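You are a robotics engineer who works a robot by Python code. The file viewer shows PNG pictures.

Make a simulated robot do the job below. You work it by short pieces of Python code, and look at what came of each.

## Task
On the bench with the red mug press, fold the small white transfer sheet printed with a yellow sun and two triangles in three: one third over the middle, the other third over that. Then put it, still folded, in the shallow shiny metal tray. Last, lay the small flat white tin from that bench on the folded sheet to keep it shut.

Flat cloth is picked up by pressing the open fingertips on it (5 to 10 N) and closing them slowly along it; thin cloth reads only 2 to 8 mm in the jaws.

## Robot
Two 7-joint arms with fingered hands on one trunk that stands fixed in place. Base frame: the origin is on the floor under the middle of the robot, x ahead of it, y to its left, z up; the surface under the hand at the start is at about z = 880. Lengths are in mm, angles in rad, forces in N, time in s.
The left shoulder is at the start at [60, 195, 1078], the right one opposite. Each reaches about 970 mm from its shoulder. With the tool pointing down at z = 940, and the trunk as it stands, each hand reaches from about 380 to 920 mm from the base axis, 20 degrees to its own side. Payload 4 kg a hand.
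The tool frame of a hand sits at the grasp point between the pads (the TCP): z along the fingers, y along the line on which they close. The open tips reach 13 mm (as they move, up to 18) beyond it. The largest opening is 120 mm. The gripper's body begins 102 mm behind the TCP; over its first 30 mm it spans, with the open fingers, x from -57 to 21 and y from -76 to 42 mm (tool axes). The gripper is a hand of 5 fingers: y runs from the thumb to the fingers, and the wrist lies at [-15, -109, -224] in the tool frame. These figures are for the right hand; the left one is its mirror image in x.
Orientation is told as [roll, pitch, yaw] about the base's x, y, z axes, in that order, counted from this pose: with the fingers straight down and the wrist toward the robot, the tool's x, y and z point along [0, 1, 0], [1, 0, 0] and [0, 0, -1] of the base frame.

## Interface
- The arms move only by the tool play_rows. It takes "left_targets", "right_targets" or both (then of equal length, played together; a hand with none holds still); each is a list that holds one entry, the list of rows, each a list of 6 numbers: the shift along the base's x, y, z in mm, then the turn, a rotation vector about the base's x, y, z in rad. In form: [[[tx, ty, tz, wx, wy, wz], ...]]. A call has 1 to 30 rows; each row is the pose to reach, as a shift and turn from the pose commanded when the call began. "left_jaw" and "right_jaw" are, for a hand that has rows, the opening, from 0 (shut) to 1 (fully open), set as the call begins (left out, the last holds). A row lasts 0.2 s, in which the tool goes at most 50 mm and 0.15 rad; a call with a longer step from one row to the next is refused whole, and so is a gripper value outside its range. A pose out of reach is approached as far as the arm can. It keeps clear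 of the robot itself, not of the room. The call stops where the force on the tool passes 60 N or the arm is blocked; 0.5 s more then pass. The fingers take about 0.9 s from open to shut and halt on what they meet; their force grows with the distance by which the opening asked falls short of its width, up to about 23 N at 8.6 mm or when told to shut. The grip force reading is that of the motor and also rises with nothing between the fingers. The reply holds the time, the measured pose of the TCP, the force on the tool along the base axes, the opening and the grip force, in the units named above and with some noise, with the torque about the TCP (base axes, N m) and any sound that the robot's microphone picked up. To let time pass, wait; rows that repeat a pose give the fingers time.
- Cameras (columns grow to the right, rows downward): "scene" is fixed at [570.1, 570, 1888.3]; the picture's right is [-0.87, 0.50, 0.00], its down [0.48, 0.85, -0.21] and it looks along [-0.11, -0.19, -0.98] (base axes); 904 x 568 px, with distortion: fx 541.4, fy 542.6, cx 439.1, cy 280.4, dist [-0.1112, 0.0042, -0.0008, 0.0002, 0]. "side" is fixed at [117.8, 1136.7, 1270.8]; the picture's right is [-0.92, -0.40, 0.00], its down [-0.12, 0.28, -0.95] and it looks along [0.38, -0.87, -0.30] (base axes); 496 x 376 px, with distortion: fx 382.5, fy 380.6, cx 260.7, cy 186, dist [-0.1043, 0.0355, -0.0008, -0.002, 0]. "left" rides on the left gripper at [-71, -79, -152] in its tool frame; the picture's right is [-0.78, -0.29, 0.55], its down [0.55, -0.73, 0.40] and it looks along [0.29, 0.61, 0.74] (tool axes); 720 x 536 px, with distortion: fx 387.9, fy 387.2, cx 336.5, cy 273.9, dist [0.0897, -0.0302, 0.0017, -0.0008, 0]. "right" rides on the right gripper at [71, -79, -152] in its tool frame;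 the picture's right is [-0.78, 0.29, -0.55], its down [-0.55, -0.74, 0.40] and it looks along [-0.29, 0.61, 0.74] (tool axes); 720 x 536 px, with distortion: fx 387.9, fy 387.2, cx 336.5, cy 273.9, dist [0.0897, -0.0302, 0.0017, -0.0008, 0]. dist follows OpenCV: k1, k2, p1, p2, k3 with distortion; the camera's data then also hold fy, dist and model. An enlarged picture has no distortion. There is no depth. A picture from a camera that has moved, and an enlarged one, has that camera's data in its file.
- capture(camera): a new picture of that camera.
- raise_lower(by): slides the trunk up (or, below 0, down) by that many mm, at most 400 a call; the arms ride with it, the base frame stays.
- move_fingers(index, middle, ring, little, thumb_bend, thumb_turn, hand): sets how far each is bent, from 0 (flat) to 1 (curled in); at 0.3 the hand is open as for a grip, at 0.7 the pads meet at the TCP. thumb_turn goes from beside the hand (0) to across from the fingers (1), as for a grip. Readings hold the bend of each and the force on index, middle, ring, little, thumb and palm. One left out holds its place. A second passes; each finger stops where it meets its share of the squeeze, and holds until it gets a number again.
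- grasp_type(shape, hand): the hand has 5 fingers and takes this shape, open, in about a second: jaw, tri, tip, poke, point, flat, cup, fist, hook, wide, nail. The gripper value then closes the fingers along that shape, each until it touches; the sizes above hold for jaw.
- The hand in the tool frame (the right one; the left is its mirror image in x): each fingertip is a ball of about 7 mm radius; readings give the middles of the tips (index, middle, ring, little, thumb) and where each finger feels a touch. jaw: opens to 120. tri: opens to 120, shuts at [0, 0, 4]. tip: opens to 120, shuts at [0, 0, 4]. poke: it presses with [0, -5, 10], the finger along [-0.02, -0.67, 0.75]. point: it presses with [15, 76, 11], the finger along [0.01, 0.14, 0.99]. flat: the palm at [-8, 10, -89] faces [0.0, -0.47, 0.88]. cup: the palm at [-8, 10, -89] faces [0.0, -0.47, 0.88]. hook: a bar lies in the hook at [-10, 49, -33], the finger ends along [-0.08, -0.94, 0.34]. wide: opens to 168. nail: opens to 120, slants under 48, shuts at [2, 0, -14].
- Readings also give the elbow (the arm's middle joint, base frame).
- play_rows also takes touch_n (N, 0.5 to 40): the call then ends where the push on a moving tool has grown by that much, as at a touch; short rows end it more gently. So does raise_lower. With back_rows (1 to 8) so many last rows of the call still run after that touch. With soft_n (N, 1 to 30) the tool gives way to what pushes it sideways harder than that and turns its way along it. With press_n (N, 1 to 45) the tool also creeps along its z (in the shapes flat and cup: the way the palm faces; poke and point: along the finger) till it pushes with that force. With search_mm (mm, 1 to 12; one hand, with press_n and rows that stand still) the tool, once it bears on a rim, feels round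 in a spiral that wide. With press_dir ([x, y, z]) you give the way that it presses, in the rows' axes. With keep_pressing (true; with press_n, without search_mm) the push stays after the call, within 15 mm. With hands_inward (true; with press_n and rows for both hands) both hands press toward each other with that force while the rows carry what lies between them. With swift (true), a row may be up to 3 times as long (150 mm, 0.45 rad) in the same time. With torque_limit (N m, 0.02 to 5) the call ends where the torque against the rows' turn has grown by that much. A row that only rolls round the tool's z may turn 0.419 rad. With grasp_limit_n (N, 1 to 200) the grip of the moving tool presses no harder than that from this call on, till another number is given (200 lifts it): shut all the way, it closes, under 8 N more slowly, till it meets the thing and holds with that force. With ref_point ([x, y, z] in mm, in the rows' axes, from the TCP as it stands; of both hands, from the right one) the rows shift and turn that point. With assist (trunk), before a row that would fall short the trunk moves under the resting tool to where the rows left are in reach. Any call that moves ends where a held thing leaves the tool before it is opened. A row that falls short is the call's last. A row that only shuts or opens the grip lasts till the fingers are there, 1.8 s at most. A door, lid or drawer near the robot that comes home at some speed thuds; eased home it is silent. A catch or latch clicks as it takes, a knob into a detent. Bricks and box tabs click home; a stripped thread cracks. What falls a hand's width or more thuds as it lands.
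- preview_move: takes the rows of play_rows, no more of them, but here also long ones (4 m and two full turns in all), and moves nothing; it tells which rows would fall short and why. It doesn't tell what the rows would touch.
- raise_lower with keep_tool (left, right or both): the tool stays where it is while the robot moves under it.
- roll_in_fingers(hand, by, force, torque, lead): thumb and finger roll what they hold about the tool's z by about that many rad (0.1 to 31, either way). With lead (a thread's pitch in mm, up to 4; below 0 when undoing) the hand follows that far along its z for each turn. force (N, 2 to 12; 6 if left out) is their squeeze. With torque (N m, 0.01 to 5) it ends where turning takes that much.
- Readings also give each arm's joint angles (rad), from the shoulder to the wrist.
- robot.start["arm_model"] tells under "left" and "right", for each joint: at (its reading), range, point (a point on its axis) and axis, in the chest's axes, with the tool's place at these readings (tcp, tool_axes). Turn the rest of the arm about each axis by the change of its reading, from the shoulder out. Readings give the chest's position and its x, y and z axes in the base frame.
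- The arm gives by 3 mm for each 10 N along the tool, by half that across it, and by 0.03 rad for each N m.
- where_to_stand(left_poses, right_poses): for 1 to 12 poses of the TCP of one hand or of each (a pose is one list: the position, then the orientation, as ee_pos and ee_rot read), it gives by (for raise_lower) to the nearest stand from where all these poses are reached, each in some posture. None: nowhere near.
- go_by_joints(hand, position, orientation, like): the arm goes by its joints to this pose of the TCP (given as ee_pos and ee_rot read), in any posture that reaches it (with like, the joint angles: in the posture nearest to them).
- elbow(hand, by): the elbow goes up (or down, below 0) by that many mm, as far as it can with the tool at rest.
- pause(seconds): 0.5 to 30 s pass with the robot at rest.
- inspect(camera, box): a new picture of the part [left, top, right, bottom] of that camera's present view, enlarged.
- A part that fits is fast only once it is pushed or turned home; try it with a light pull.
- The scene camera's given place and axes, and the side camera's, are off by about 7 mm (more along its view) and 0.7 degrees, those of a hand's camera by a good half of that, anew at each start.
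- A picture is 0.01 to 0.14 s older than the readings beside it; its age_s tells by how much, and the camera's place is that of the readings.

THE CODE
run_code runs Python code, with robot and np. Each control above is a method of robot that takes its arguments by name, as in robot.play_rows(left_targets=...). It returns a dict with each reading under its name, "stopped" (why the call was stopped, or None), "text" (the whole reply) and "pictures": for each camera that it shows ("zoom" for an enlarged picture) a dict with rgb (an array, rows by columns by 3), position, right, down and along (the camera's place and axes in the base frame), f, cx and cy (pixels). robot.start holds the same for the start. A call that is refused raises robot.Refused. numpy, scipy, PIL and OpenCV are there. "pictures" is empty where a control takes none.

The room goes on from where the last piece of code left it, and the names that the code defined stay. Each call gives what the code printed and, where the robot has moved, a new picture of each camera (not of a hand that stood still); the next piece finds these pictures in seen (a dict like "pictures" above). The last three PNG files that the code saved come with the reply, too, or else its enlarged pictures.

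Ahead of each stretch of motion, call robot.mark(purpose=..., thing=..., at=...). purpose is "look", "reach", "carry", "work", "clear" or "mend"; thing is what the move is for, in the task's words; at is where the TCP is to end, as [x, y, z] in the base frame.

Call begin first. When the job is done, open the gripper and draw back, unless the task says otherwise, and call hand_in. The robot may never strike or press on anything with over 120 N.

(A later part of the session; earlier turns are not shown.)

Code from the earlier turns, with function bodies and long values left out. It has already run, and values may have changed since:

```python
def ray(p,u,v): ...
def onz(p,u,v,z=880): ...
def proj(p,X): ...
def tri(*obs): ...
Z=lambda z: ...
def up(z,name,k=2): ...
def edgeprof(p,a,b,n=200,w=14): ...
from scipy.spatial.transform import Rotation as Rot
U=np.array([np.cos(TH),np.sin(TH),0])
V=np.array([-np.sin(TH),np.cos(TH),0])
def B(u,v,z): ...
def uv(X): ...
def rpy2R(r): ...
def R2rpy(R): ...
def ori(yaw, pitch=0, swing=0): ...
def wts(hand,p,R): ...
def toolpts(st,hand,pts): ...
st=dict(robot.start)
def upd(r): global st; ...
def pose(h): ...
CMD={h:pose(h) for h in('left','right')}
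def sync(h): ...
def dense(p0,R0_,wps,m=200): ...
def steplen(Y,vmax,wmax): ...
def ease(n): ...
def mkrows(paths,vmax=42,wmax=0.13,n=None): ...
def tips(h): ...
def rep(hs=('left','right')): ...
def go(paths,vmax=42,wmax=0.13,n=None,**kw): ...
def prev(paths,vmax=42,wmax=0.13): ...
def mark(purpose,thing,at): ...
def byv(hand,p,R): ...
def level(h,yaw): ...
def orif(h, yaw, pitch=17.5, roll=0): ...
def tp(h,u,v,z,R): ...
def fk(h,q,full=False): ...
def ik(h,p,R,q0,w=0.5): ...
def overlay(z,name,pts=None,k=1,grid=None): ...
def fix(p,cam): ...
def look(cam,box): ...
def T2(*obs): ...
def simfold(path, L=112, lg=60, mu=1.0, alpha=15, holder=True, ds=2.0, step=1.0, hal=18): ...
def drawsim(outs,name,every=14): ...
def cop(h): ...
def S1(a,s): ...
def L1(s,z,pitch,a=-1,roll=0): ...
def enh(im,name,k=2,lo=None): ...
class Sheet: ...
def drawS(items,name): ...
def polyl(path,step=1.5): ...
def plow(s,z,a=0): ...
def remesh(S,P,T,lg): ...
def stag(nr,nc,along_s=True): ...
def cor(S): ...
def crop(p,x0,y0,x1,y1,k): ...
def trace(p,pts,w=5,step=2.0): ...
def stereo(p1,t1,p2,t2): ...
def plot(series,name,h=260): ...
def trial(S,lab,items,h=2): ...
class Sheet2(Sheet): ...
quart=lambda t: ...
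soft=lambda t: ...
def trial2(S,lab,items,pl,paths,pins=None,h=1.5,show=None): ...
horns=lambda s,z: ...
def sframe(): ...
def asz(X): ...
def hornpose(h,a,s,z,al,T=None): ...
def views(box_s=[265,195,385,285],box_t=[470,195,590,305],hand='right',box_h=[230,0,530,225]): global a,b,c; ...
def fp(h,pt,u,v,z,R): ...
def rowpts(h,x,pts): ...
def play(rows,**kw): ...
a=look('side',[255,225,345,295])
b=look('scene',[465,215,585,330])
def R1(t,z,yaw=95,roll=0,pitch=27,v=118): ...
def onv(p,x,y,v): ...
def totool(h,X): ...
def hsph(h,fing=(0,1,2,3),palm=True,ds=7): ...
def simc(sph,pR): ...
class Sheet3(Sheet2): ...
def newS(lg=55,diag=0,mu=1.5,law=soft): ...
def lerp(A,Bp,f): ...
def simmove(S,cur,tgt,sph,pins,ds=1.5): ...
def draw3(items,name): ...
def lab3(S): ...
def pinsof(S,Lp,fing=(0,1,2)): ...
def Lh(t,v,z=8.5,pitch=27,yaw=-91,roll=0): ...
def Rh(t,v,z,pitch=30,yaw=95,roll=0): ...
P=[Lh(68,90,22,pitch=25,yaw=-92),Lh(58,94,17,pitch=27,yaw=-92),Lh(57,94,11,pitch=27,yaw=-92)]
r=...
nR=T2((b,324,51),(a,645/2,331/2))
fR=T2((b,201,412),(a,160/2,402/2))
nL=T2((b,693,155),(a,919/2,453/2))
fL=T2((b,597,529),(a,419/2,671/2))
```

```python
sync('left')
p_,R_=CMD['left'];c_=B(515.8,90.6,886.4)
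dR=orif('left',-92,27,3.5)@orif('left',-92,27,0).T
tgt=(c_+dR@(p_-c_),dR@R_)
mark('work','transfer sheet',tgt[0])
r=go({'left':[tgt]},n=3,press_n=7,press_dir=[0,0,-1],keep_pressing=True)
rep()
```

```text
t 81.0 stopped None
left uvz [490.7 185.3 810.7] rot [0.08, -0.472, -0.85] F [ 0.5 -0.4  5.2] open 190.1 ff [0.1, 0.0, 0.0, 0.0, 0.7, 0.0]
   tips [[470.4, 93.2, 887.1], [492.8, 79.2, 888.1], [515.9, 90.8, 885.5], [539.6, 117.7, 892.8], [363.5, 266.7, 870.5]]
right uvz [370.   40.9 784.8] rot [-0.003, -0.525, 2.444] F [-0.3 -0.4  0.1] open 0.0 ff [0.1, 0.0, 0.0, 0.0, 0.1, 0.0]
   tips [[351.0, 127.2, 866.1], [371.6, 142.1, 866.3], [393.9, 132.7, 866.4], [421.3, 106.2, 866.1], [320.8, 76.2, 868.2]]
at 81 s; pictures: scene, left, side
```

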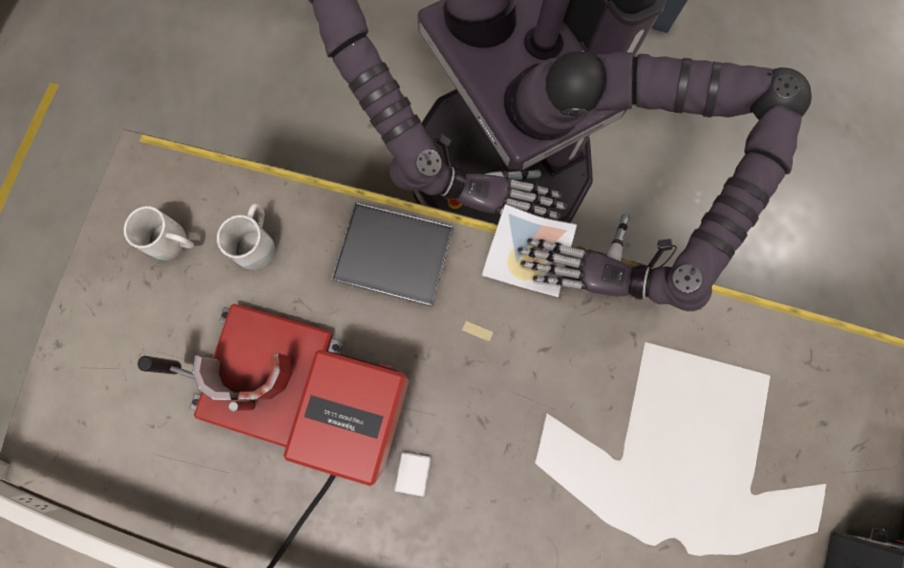

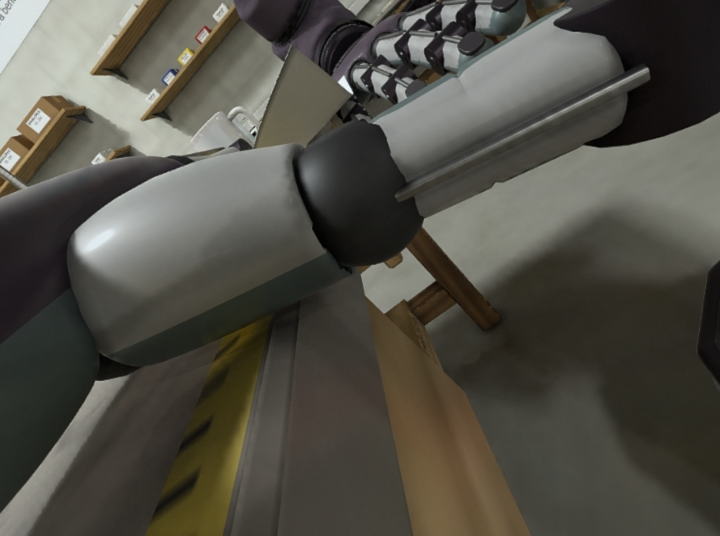

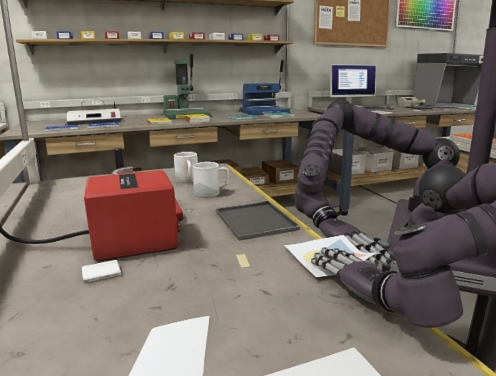

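```python
SU0=411.
P=[Rh(11,104,6,roll=-2),Rh(20,102,20,roll=-6),Rh(33,102,28,roll=-10),Rh(42,102,31,roll=-10)]
prev({'right':P},vmax=9)
mark('work','transfer sheet',P[-1][0])
r=go({'right':P},vmax=9)
rep()
views([275,205,395,295],[470,195,590,305],'left',[200,0,500,225])
```

```text
10 every row is in reach
right fingertips at the last pose, as now bent (base frame): [[185.0, 356.0, 923.0], [189.0, 382.0, 919.0], [212.0, 391.0, 915.0], [250.0, 390.0, 911.0], [201.0, 299.0, 932.0]]
t 83.6 stopped None
left uvz [490.8 185.8 812.2] rot [0.075, -0.467, -0.848] F [-0.8  0.8  8.7] open 201.4 ff [0.1, 0.0, 0.0, 0.0, 5.8, 0.0]
   tips [[470.8, 93.2, 888.2], [493.4, 80.1, 889.3], [516.7, 91.0, 888.0], [540.0, 117.7, 893.7], [367.5, 283.5, 870.6]]
right uvz [388.5  32.7 841.4] rot [0.193, -0.518, 2.345] F [-0.2  0.1 -0.5] open 0.0 ff [0.1, 0.0, 0.0, 0.1, 0.1, 0.1]
   tips [[383.5, 120.1, 923.6], [403.8, 134.9, 920.1], [425.8, 125.5, 916.5], [452.1, 99.7, 912.4], [354.0, 69.1, 931.4]]
at 84 s; pictures: scene, right, left, side, a.png, b.png, c.png
```

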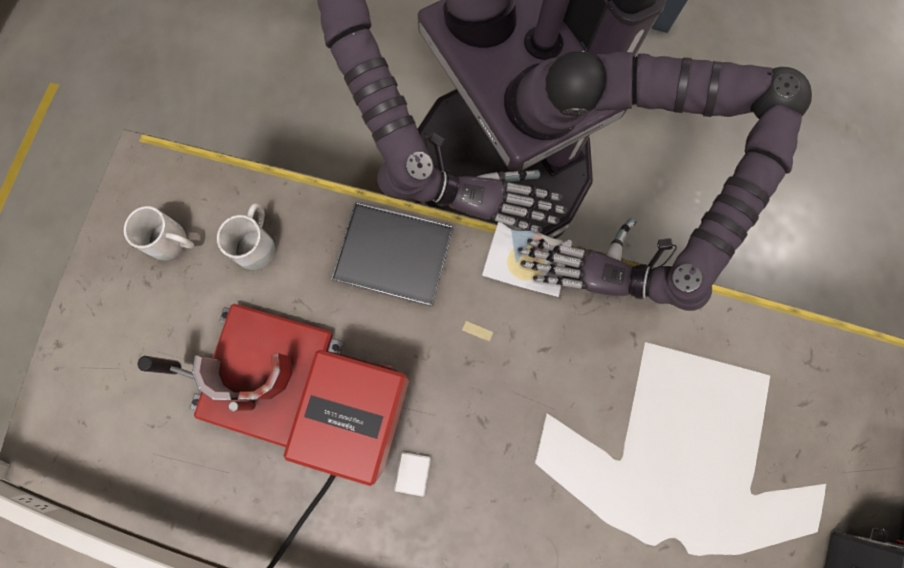

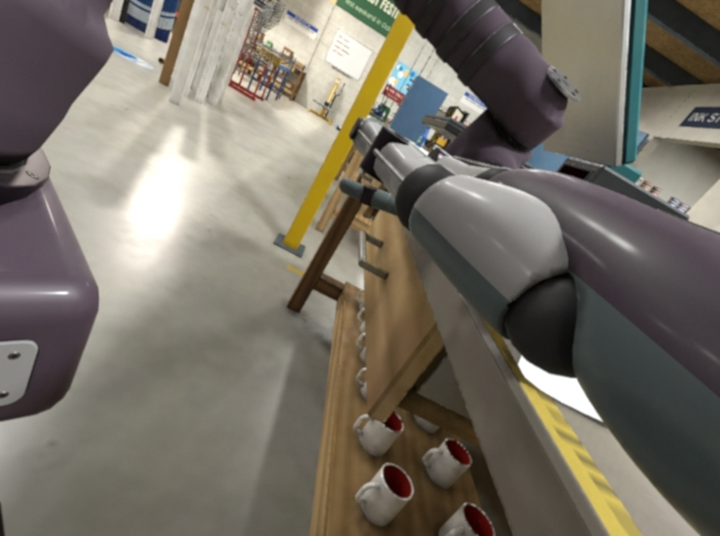

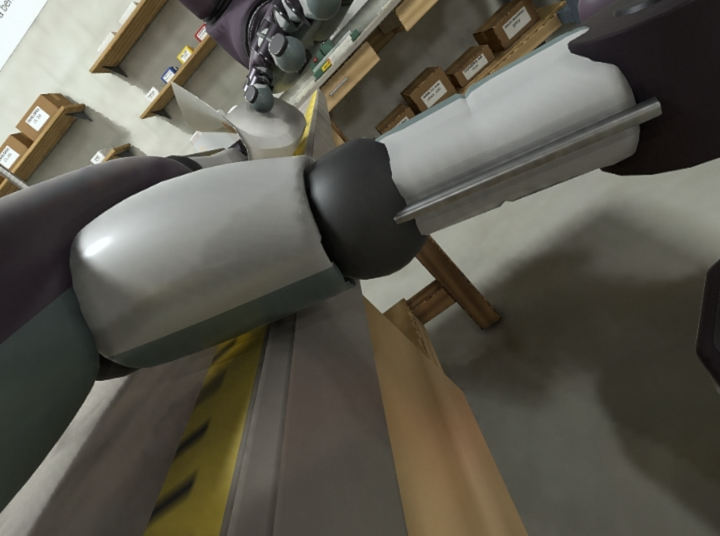

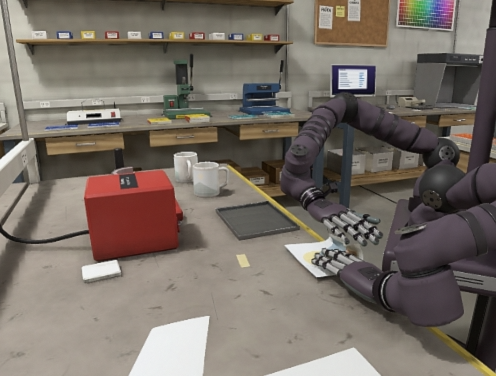

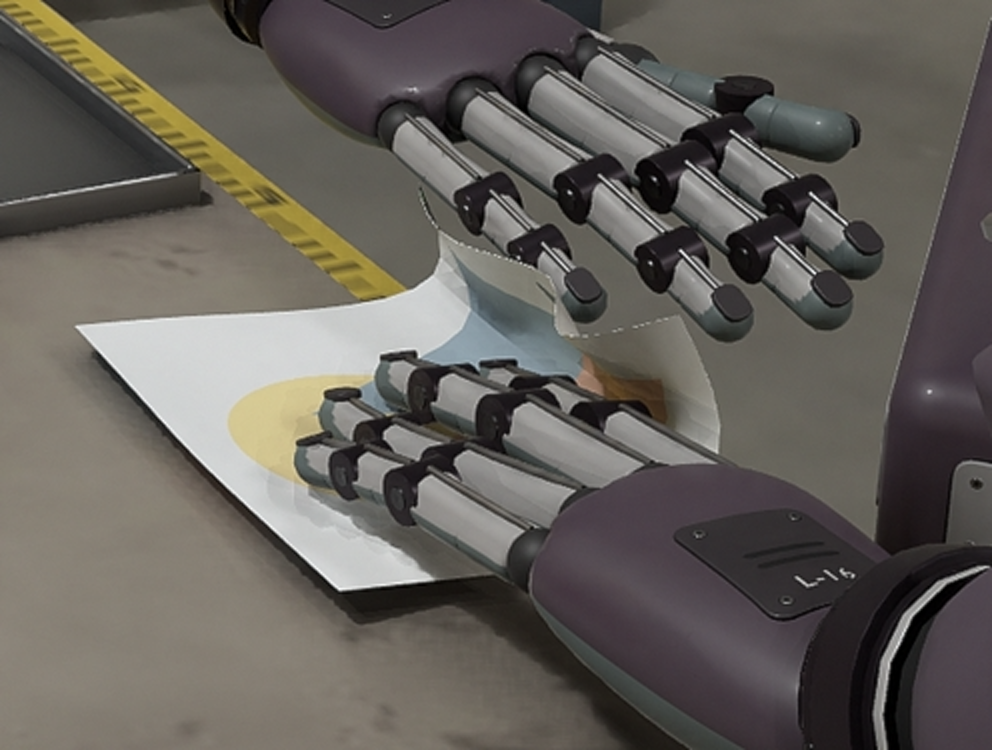

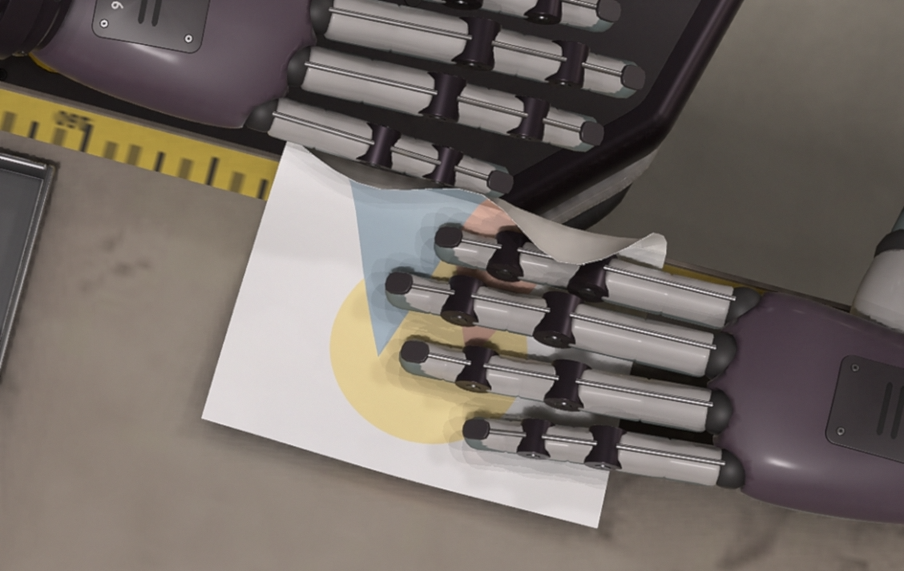

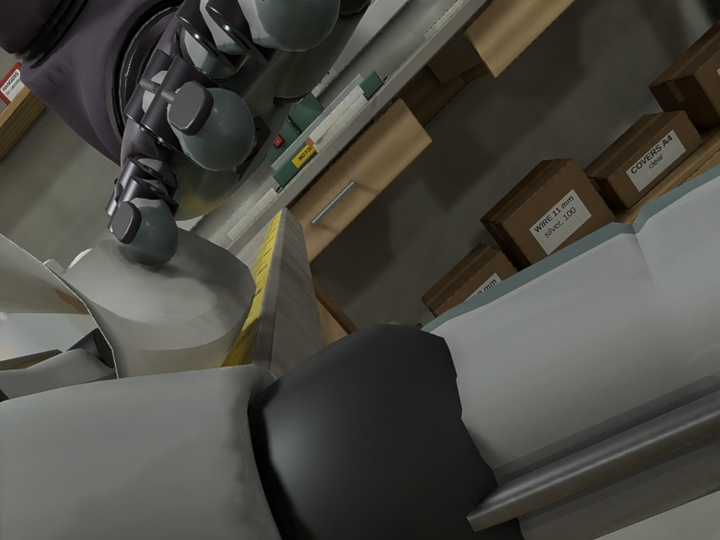

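```python
z3=look('side',[315,222,370,264]);overlay(z3,'c.png',pts=[],k=2)
ps=look('scene',[500,215,570,262]);overlay(ps,'b.png',pts=[])
pl=look('left',[160,60,320,180]);overlay(pl,'a.png',pts=[])
print(cop('left'));print(st['text'])
```

```text
(array([-0.8,  0.8,  8.7]), np.float64(469.56035379504056), np.float64(202.12281595330643))
time: 83.6
left_ee_pos: [215.7, 478.4, 812.2]
left_ee_rot: [0.075, -0.467, -0.848]
left_wrist_force: [-1.2, 0.0, 8.7]
left_still pressing with: 7
left_torque: [-0.03, 0.15, 0.1]
left_opening: 201.4
left_gripper_force: 2.4
left_shape: fingers
left_bend: [0.0, 0.0, 0.0, 0.0, 0.0, 0.06]
left_finger forces: [0.1, 0.0, 0.0, 0.0, 5.8, 0.0]
left_fingertips: [[-12.2, 117.8, -26.7], [10.8, 128.7, -20.7], [33.6, 117.1, -23.4], [56.5, 94.6, -39.5], [-121.9, -53.9, -102.0]]
left_touch: [-, -, -, -, [-38.3, -31.3, -94.7]]
left_joint angles: [-0.511, -1.033, -1.384, 2.094, -0.143, 1.152, -1.77]
left_elbow: [-182.1, 426.7, 1111.2]
right_ee_pos: [251.6, 297.8, 841.4]
right_ee_rot: [0.193, -0.518, 2.345]
right_wrist_force: [-0.2, -0.1, -0.5]
right_torque: [0.07, -0.02, 0.02]
right_opening: 0.0
right_gripper_force: 0.1
right_shape: flat
right_bend: [0.0, 0.0, 0.0, 0.0, 0.34, 0.0]
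right_finger forces: [0.1, 0.0, 0.0, 0.1, 0.1, 0.1]
right_fingertips: [[11.3, 116.6, -26.5], [-10.5, 127.9, -20.1], [-31.9, 118.2, -25.7], [-56.3, 94.0, -39.7], [45.8, 75.9, -52.5]]
right_joint angles: [-0.279, 1.175, 0.805, 1.602, 0.262, 0.901, -1.548]
right_elbow: [375.3, -121.9, 1144.3]
right joints allow a turn about the tool's z of: [1.92, -2.443]
trunk travel left (down, up): [-420.0, 170.0]
chest position: [0.1, 1.9, 998.0]
chest axes: [[1.0, 0.0001, -0.0003], [-0.0001, 1.0, -0.0015], [0.0003, 0.0015, 1.0]]
at 84 s; pictures: c.png, b.png, a.png
```

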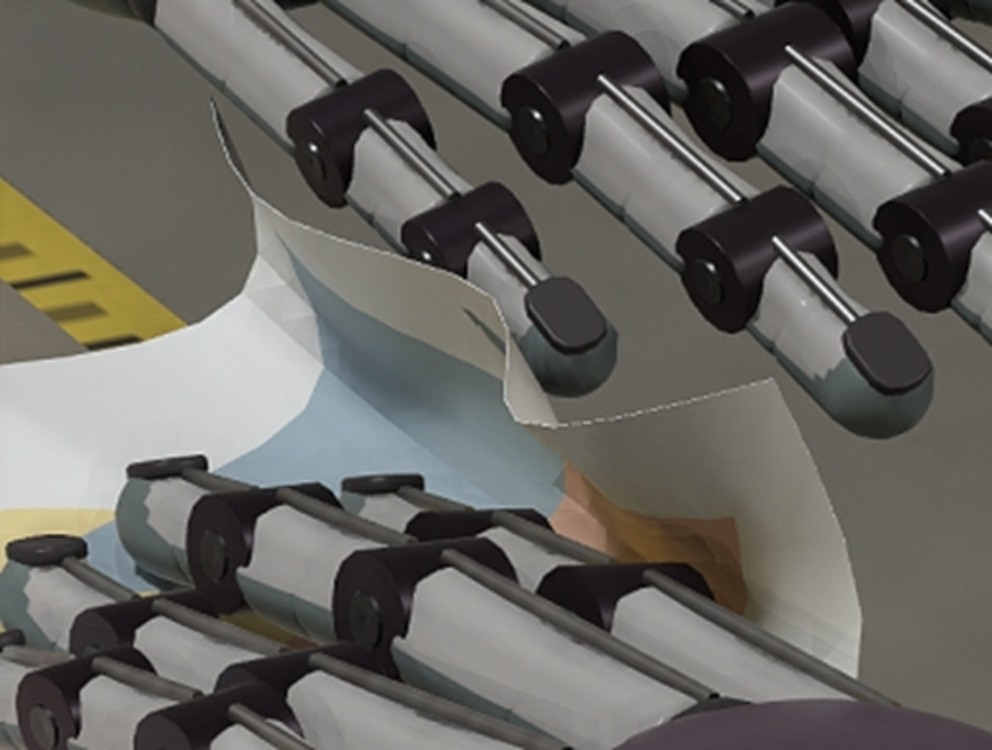

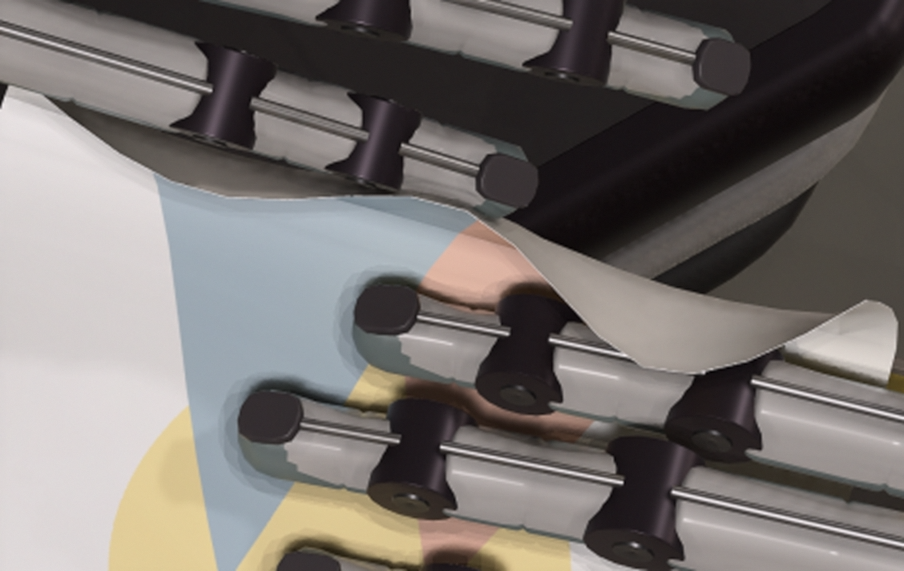

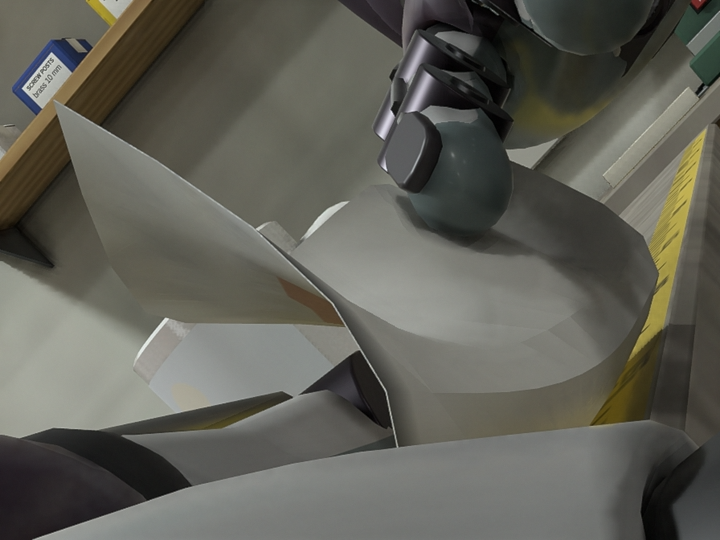

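```python
for nm,s_,d_ in [('R',(10,88),(212,98)),('r2',(235,197),(256,195)),('r3',(390,196),(430,265)),('mid',(475,213),(495,297)),('l1',(640,365),(515,418)),('l2',(700,374),(560,427)),('L',(870,301),(772,378))]:
    print(nm,T2((ps,*s_),(z3,d_[0]/2,d_[1]/2)))
print('L via left',T2((pl,55,100),(z3,772/2,378/2)))
nR=T2((b,202,418),(a,75/2,325/2));fL=T2((b,598,528),(a,341/2,591/2));print(nR,fL)
```

```text
R (array([455.4,  23.4, 915.2]), [1.8, 1.8])
r2 (array([467.9,  60.1, 920. ]), [1.0, 1.0])
r3 (array([459.4,  84. , 918.9]), [0.7, 0.7])
mid (array([458.9,  97.3, 920.3]), [0.9, 0.9])
l1 (array([476.1, 127.5, 921.2]), [1.2, 1.2])
l2 (array([476. , 136.3, 924.2]), [1.2, 1.2])
L (array([462.5, 156.8, 937.5]), [1.2, 1.2])
L via left (array([464.3, 161. , 940.3]), [0.2, 0.2])
(array([558.9,  18.7, 888. ]), [0.6, 0.6]) (array([560.3, 168.8, 889.3]), [1.4, 1.4])
at 84 s; pictures: none, as the robot has not moved
```

```python
P=[Rh(52,104,32,roll=-10),Rh(64,105,31,roll=-8)]
mark('work','transfer sheet',P[-1][0])
r=go({'right':P},vmax=7)
rep()
z3=look('side',[300,215,370,268]);overlay(z3,'c.png',pts=[],k=2)
ps=look('scene',[490,215,580,275]);overlay(ps,'b.png',pts=[])
pl=look('left',[130,50,330,200]);overlay(pl,'a.png',pts=[])
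```

```text
t 85.3 stopped None
left uvz [491.2 185.5 812.4] rot [0.077, -0.467, -0.846] F [-0.5  1.5  7.7] open 201.8 ff [0.1, 0.0, 0.1, 0.0, 5.5, 0.0]
   tips [[471.9, 92.8, 888.2], [493.9, 79.9, 889.5], [516.3, 90.7, 887.0], [540.4, 117.7, 894.0], [367.4, 282.9, 870.6]]
right uvz [411.3  37.8 838.4] rot [0.155, -0.524, 2.37] F [-1.6  0.2  0.2] open 0.0 ff [0.0, 0.0, 0.0, 0.1, 0.0, 0.0]
   tips [[403.0, 124.6, 920.9], [423.3, 139.5, 918.2], [445.5, 130.3, 915.3], [470.5, 104.5, 912.5], [373.6, 73.5, 927.4]]
at 85 s; pictures: scene, right, side, c.png, b.png, a.png
```

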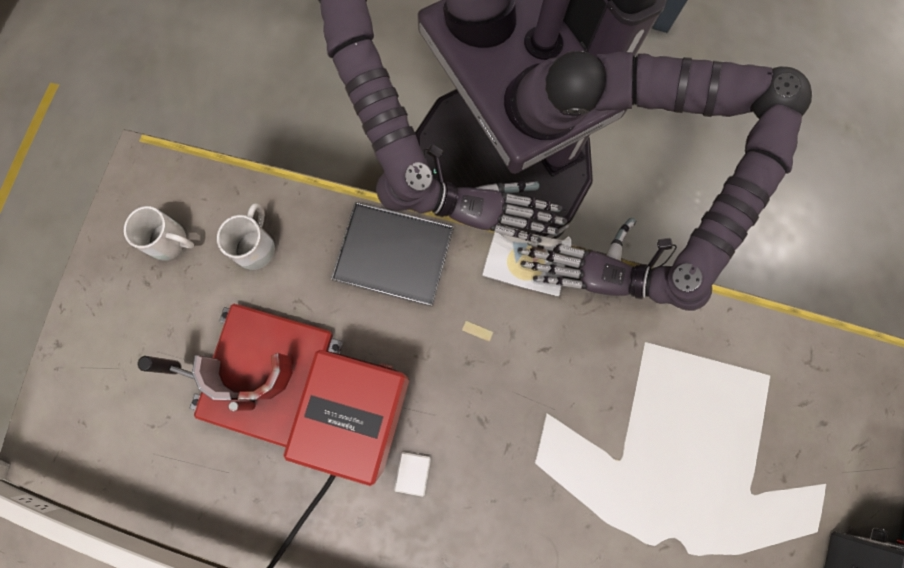

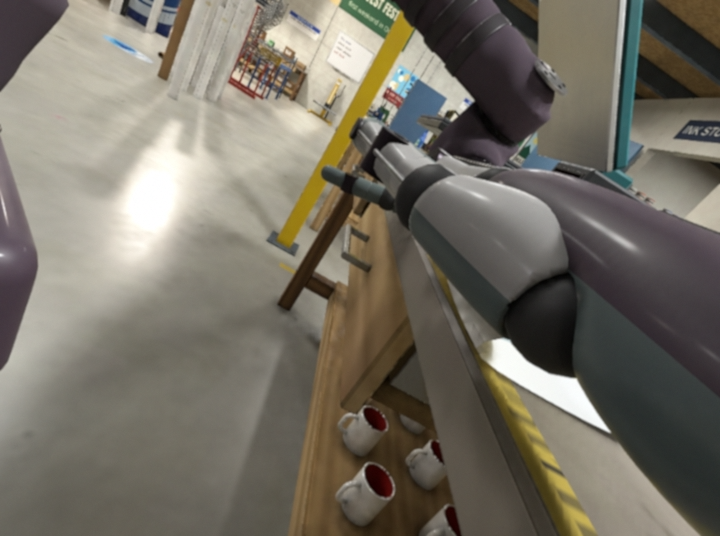

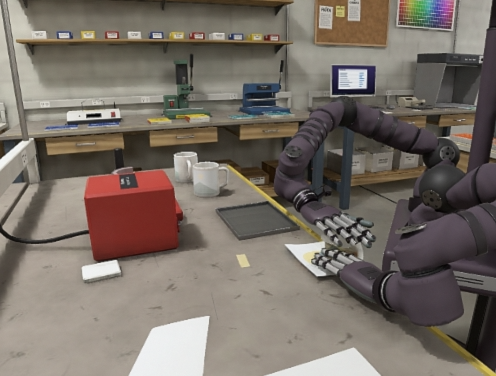

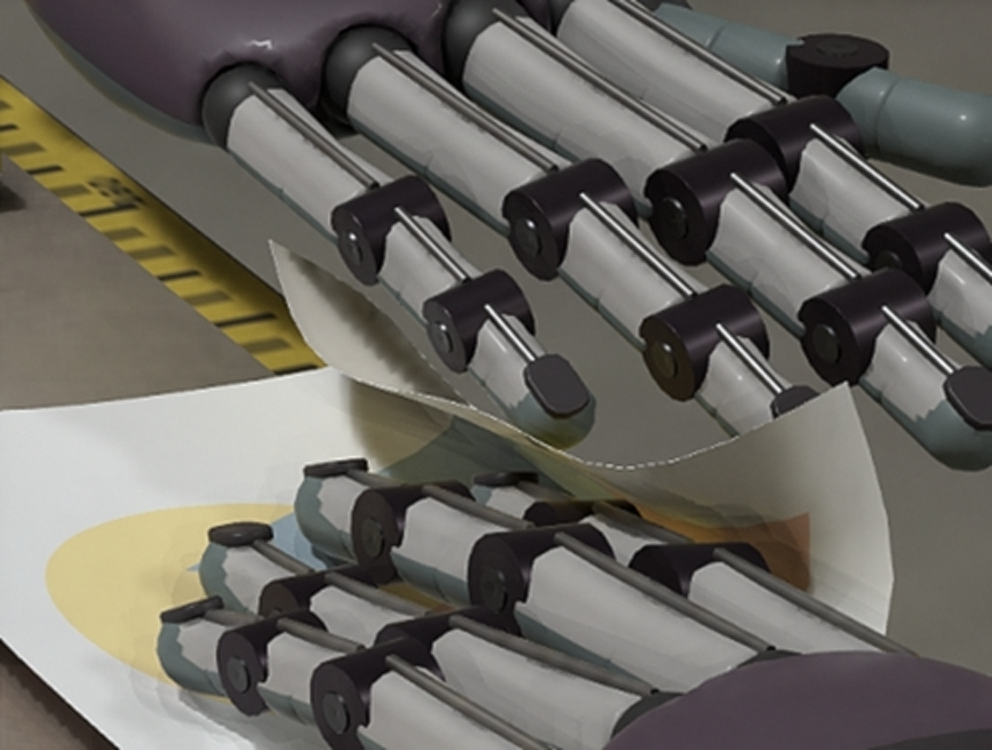

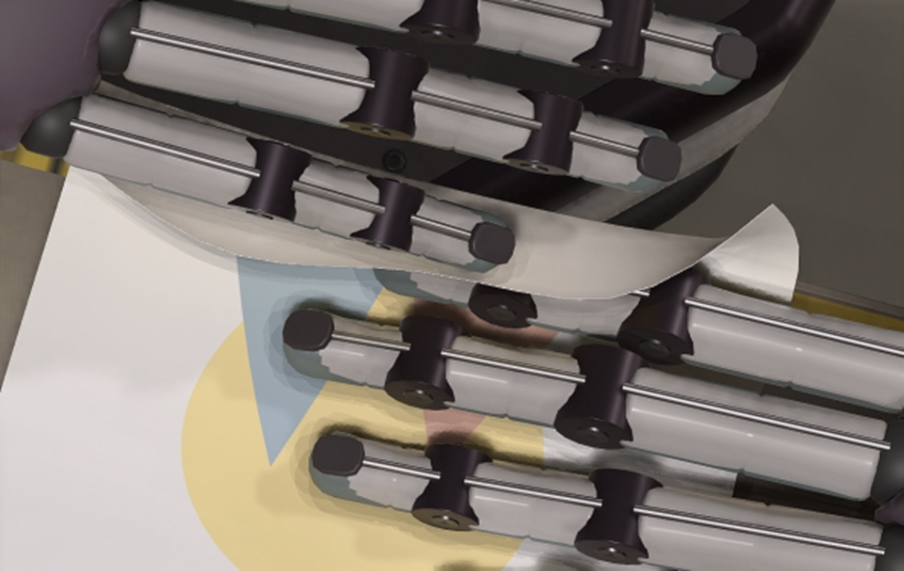

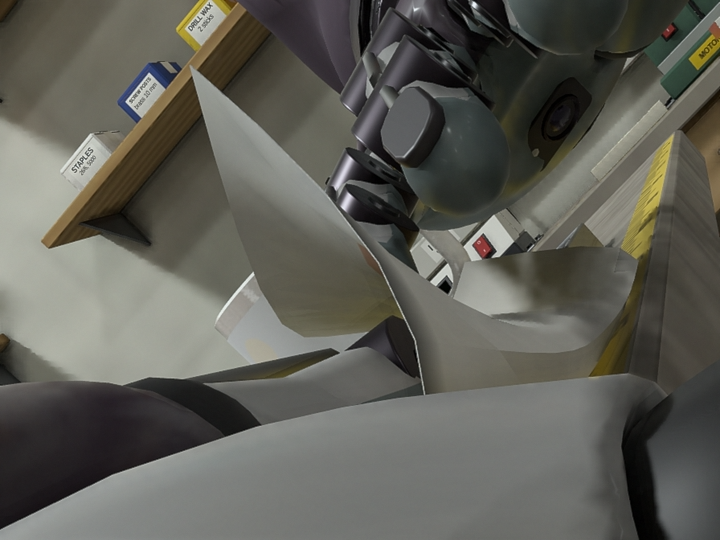

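```python
ts=trace(ps,[(100,182),(150,220),(200,247),(260,260),(380,268),(470,279),(540,293),(600,299),(650,289),(700,265),(740,235),(770,206)],w=5)
tz=trace(z3,np.array([(271,242),(282,290),(300,335),(330,366),(400,392),(470,407),(520,432),(570,458),(620,468),(680,457),(760,428),(846,385)])/2,w=2.5,step=1)
print(np.round(stereo(ps,ts[::25],z3,tz),1))
print('L',T2((ps,772,204),(z3,848/2,383/2)),T2((pl,190,65),(z3,848/2,383/2)))
print('R',[uv(onz(z3,270/2,238/2,z)) for z in (905,910,915,920)])
print('loop back',[uv(onz(ps,*x,890)) for x in [(105,85),(250,135),(430,183),(560,213),(700,240)]])
z1=look('right',[440,290,640,440]);overlay(z1,'a.png',pts=[])
```

```text
[[  nan   nan   nan]
 [  nan   nan   nan]
 [  nan   nan   nan]
 [485.4  56.1 906.4]
 [483.4  66.2 903.9]
 [482.   75.9 905.6]
 [480.8  85.4 908.5]
 [479.9  94.9 911.4]
 [480.2 104.5 913.7]
 [480.1 114.3 914.8]
 [479.3 123.9 916.3]
 [476.3 132.8 918.4]
 [471.7 140.1 922.4]
 [466.3 146.1 927.9]
 [460.1 151.1 933.7]]
L (array([456.2, 154.2, 937.5]), [1.4, 1.4]) (array([457.9, 159. , 941. ]), [0.6, 0.6])
R [array([470.1,  18.9, 905. ]), array([475.7,  28.4, 910. ]), array([481.4,  37.9, 915. ]), array([487. ,  47.5, 920. ])]
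loop back [array([451.5,  24. , 890. ]), array([454.1,  55.2, 890. ]), array([454.4,  93. , 890. ]), array([453.6, 120. , 890. ]), array([451.7, 148.7, 890. ])]
at 85 s; pictures: a.png
```

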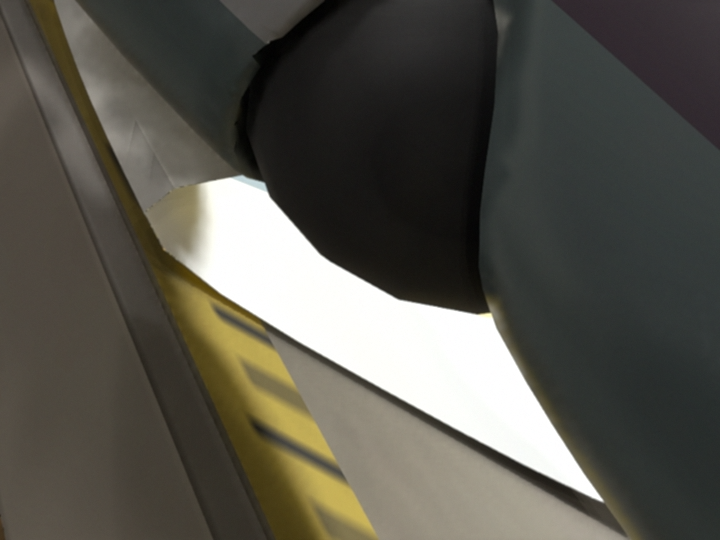

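```python
sync('left')
pL,RL_=CMD['left']
def dL(du,dv,dz): return np.r_[du*U+dv*V+[0,0,dz],0,0,0]
rowsL=np.array([dL(1,0,4),dL(10,2,8),dL(24,5,13),dL(38,10,19),dL(48,16,25),dL(54,21,29),dL(56,24,31)])
def rowto(h,pR): return np.r_[pR[0]-CMD[h][0],Rot.from_matrix(pR[1]@CMD[h][1].T).as_rotvec()]
rowsR=np.array([rowto('right',x) for x in [Rh(64,105,31,roll=-8),Rh(63,105,31,roll=-8),Rh(63,105,30,roll=-8,yaw=94),Rh(64,105,25,roll=-7,yaw=92,pitch=29),Rh(67,105,19,roll=-6,yaw=90,pitch=28),Rh(69,105,15,roll=-5,yaw=88,pitch=27),Rh(70,105,13,roll=-5,yaw=87,pitch=26.5)]])
print(robot.preview_move(left_targets=[rowsL.tolist()],right_targets=[rowsR.tolist()])['text'])
mark('work','transfer sheet',CMD['right'][0]+rowsR[-1,:3])
r=play({'left':rowsL,'right':rowsR})
rep()
z3=look('side',[285,205,385,280]);overlay(z3,'c.png',pts=[],k=2)
ps=look('scene',[480,205,600,300]);overlay(ps,'b.png',pts=[])
pl=look('left',[130,30,430,255]);overlay(pl,'a.png',pts=[])
```

```text
every row is in reach
left fingertips at the last pose, as now bent (base frame): [[290.0, 456.0, 917.0], [315.0, 461.0, 917.0], [323.0, 485.0, 915.0], [320.0, 521.0, 922.0], [83.0, 517.0, 899.0]]
right fingertips at the last pose, as now bent (base frame): [[198.0, 387.0, 897.0], [206.0, 412.0, 894.0], [230.0, 418.0, 893.0], [265.0, 412.0, 894.0], [205.0, 328.0, 906.0]]
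STOP: stopped in row 6 (left hand): the held thing left the tool; the commanded pose is now the measured one
t 86.8 stopped stopped in row 6 (left hand): the held thing left the tool; the commanded pose is now the measured one
left uvz [518.4 190.8 823.8] rot [0.078, -0.465, -0.852] F [-0.5 -0.1 -0.1] open 201.9 ff [0.0, 0.0, 0.0, 0.0, 0.1, 0.0]
   tips [[498.1, 98.3, 898.7], [520.5, 85.1, 900.7], [543.7, 96.2, 896.8], [567.2, 122.5, 905.4], [397.2, 289.8, 883.2]]
right uvz [410.7  38.7 836.6] rot [0.149, -0.51, 2.337] F [ 0.2 -0.1  0.4] open 0.0 ff [0.0, 0.0, 0.1, 0.0, 0.0, 0.0]
   tips [[405.1, 127.0, 917.9], [426.0, 141.2, 915.0], [447.8, 131.1, 912.4], [473.0, 104.6, 907.5], [373.9, 77.0, 924.9]]
at 88 s; pictures: scene, right, left, side, c.png, b.png, a.png
```

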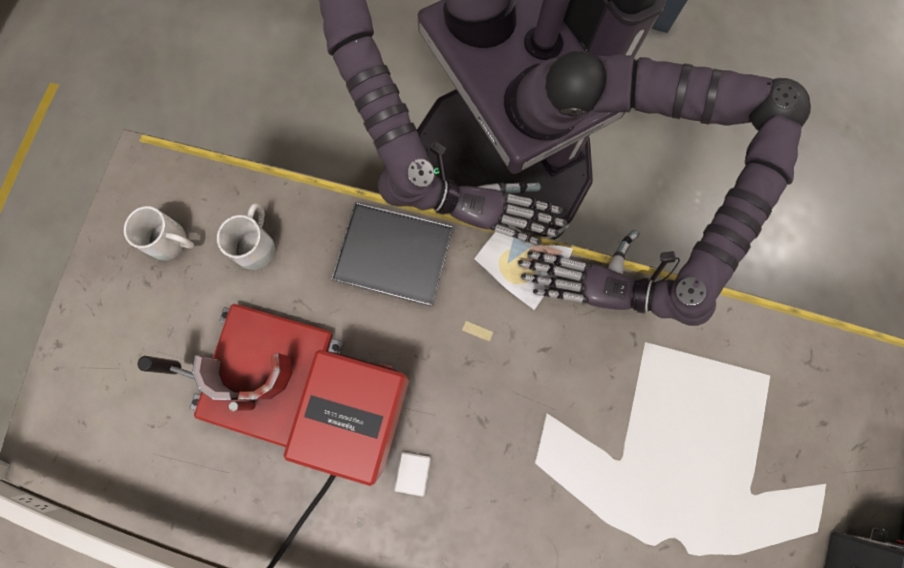

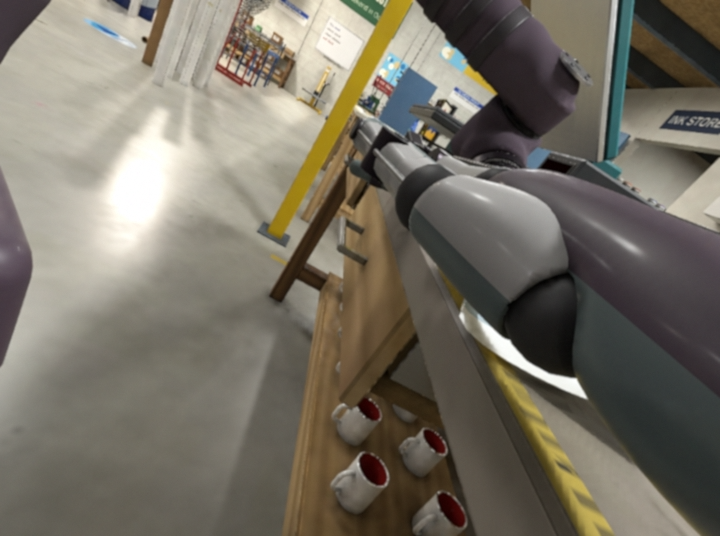

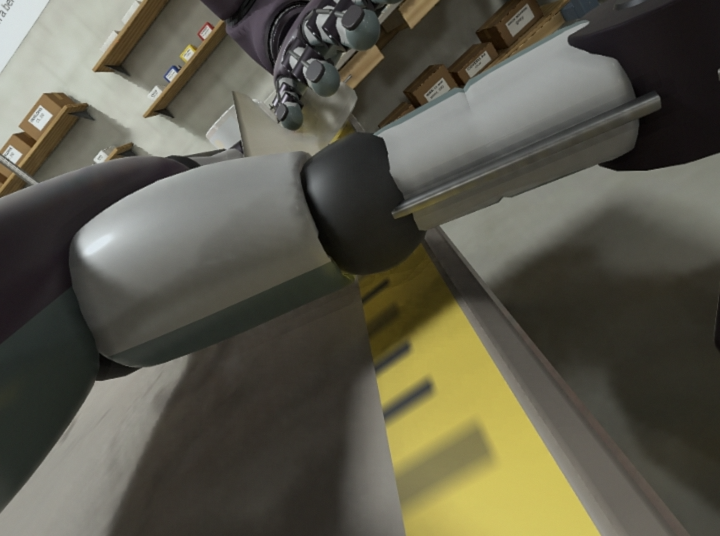

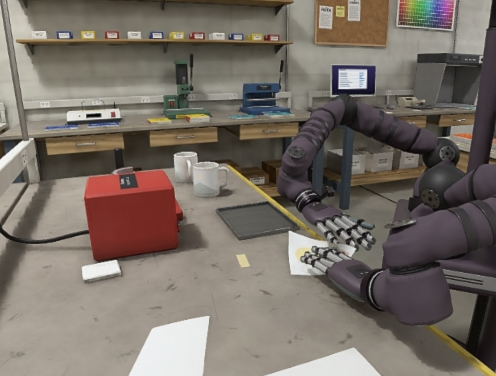

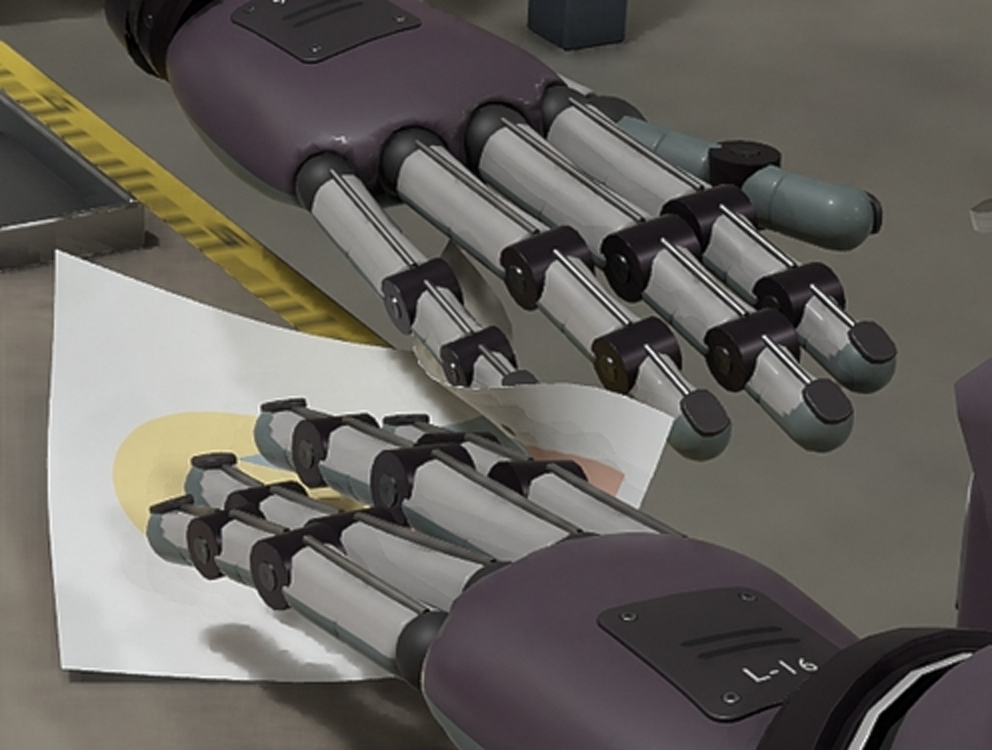

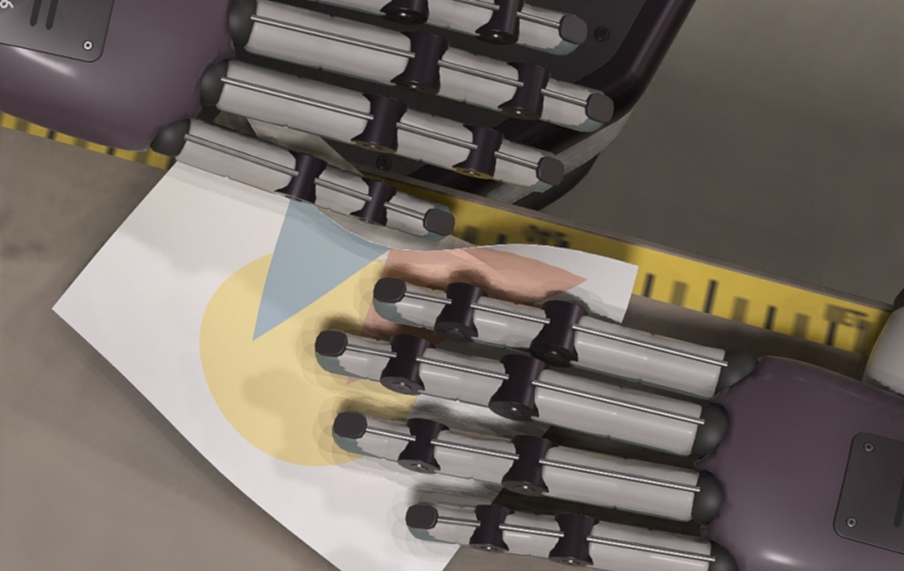

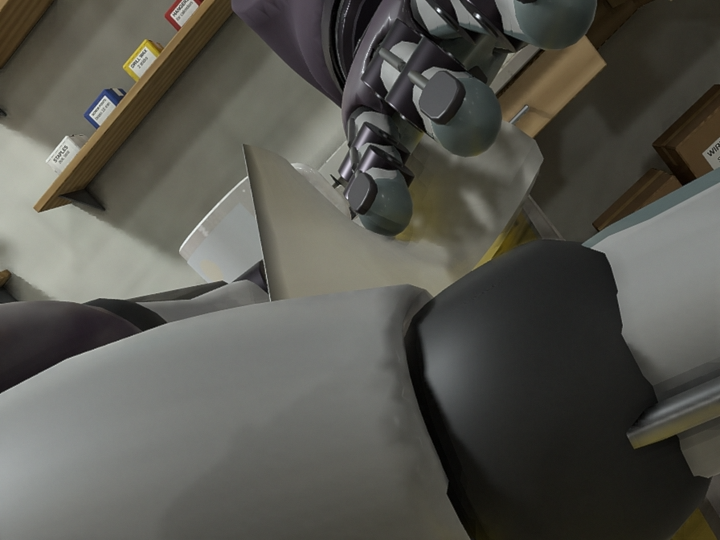

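```python
ps2=look('scene',[460,215,600,325]);overlay(ps2,'b.png',pts=[])
print('farR',T2((ps,52,308),(z3,55/2,249/2)))
print('nearL',T2((ps,638,266),(z3,672/2,416/2)))
print('farL',[uv(onz(z3,62/2,668/2,z)) for z in (880,885,890)])
print('sun tip of blue',[uv(onz(ps,254,341,z)) for z in (882,888)])
```

```text
farR (array([531.8,  -6.3, 908.7]), [0.6, 0.6])
nearL (array([478.6, 164.3, 935.7]), [1.0, 1.0])
farL [array([590.2, 122.4, 880. ]), array([594., 130., 885.]), array([597.7, 137.6, 890. ])]
sun tip of blue [array([518.5,  58.9, 882. ]), array([520.2,  58.6, 888. ])]
at 88 s; pictures: b.png
```

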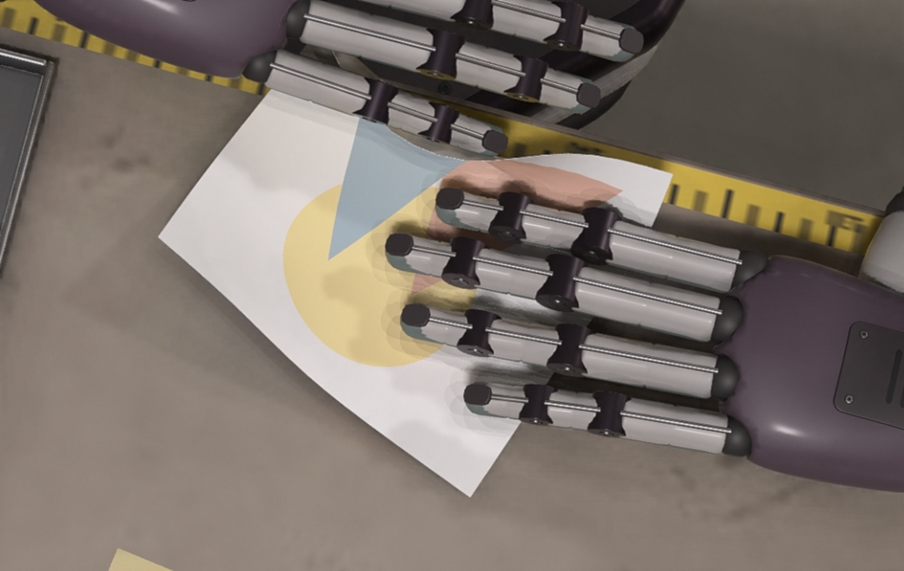

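```python
SU0=411.
sync('left');sync('right')
tg=Lh(87.5,98,9.5,pitch=24,yaw=-92,roll=2)
mark('mend','transfer sheet',tg[0])
r=go({'left':[tg]},n=3,press_n=7,press_dir=[0,0,-1],keep_pressing=True)
rep(['left'])
P=[Rh(55,100,45,roll=-6,yaw=92,pitch=28),Rh(25,88,58,roll=-3,yaw=92,pitch=28),Rh(-4,80,45,roll=0,yaw=92,pitch=29)]
prev({'right':P},vmax=20)
mark('mend','transfer sheet',P[-1][0])
r=go({'right':P},vmax=20)
rep()
views([265,195,385,285],[460,185,600,315],'left',[200,0,500,225])
```

```text
t 89.3 stopped None
left uvz [515.5 194.2 814.2] rot [0.043, -0.429, -0.834] F [-0.1  0.1  4.6] open 202.2 ff [0.1, 0.0, 0.0, 0.0, 0.1, 0.1]
   tips [[497.0, 98.7, 888.3], [520.1, 85.6, 887.0], [542.9, 95.9, 886.7], [566.8, 123.0, 891.6], [395.9, 290.4, 880.8]]
7 every row is in reach
right fingertips at the last pose, as now bent (base frame): [[165.0, 312.0, 924.0], [172.0, 338.0, 923.0], [195.0, 346.0, 923.0], [232.0, 344.0, 925.0], [178.0, 254.0, 927.0]]
t 91.2 stopped None
left uvz [515.8 193.1 813.2] rot [0.044, -0.438, -0.836] F [0.5 0.9 5.8] open 202.9 ff [0.0, 0.1, 0.0, 0.0, 0.3, 0.0]
   tips [[497.2, 98.3, 888.2], [520.6, 84.9, 886.9], [542.9, 95.4, 886.7], [567.0, 122.6, 891.3], [396.2, 290.6, 880.0]]
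right uvz [353.   14.7 842.2] rot [0.0, -0.505, 2.398] F [-0.6  0.3  0.7] open 0.0 ff [0.1, 0.0, 0.1, 0.0, 0.1, 0.0]
   tips [[338.0, 103.4, 921.8], [359.2, 117.3, 921.7], [381.1, 107.0, 921.9], [407.2, 80.5, 923.0], [305.5, 53.8, 924.9]]
at 91 s; pictures: scene, right, left, side, a.png, b.png, c.png
```

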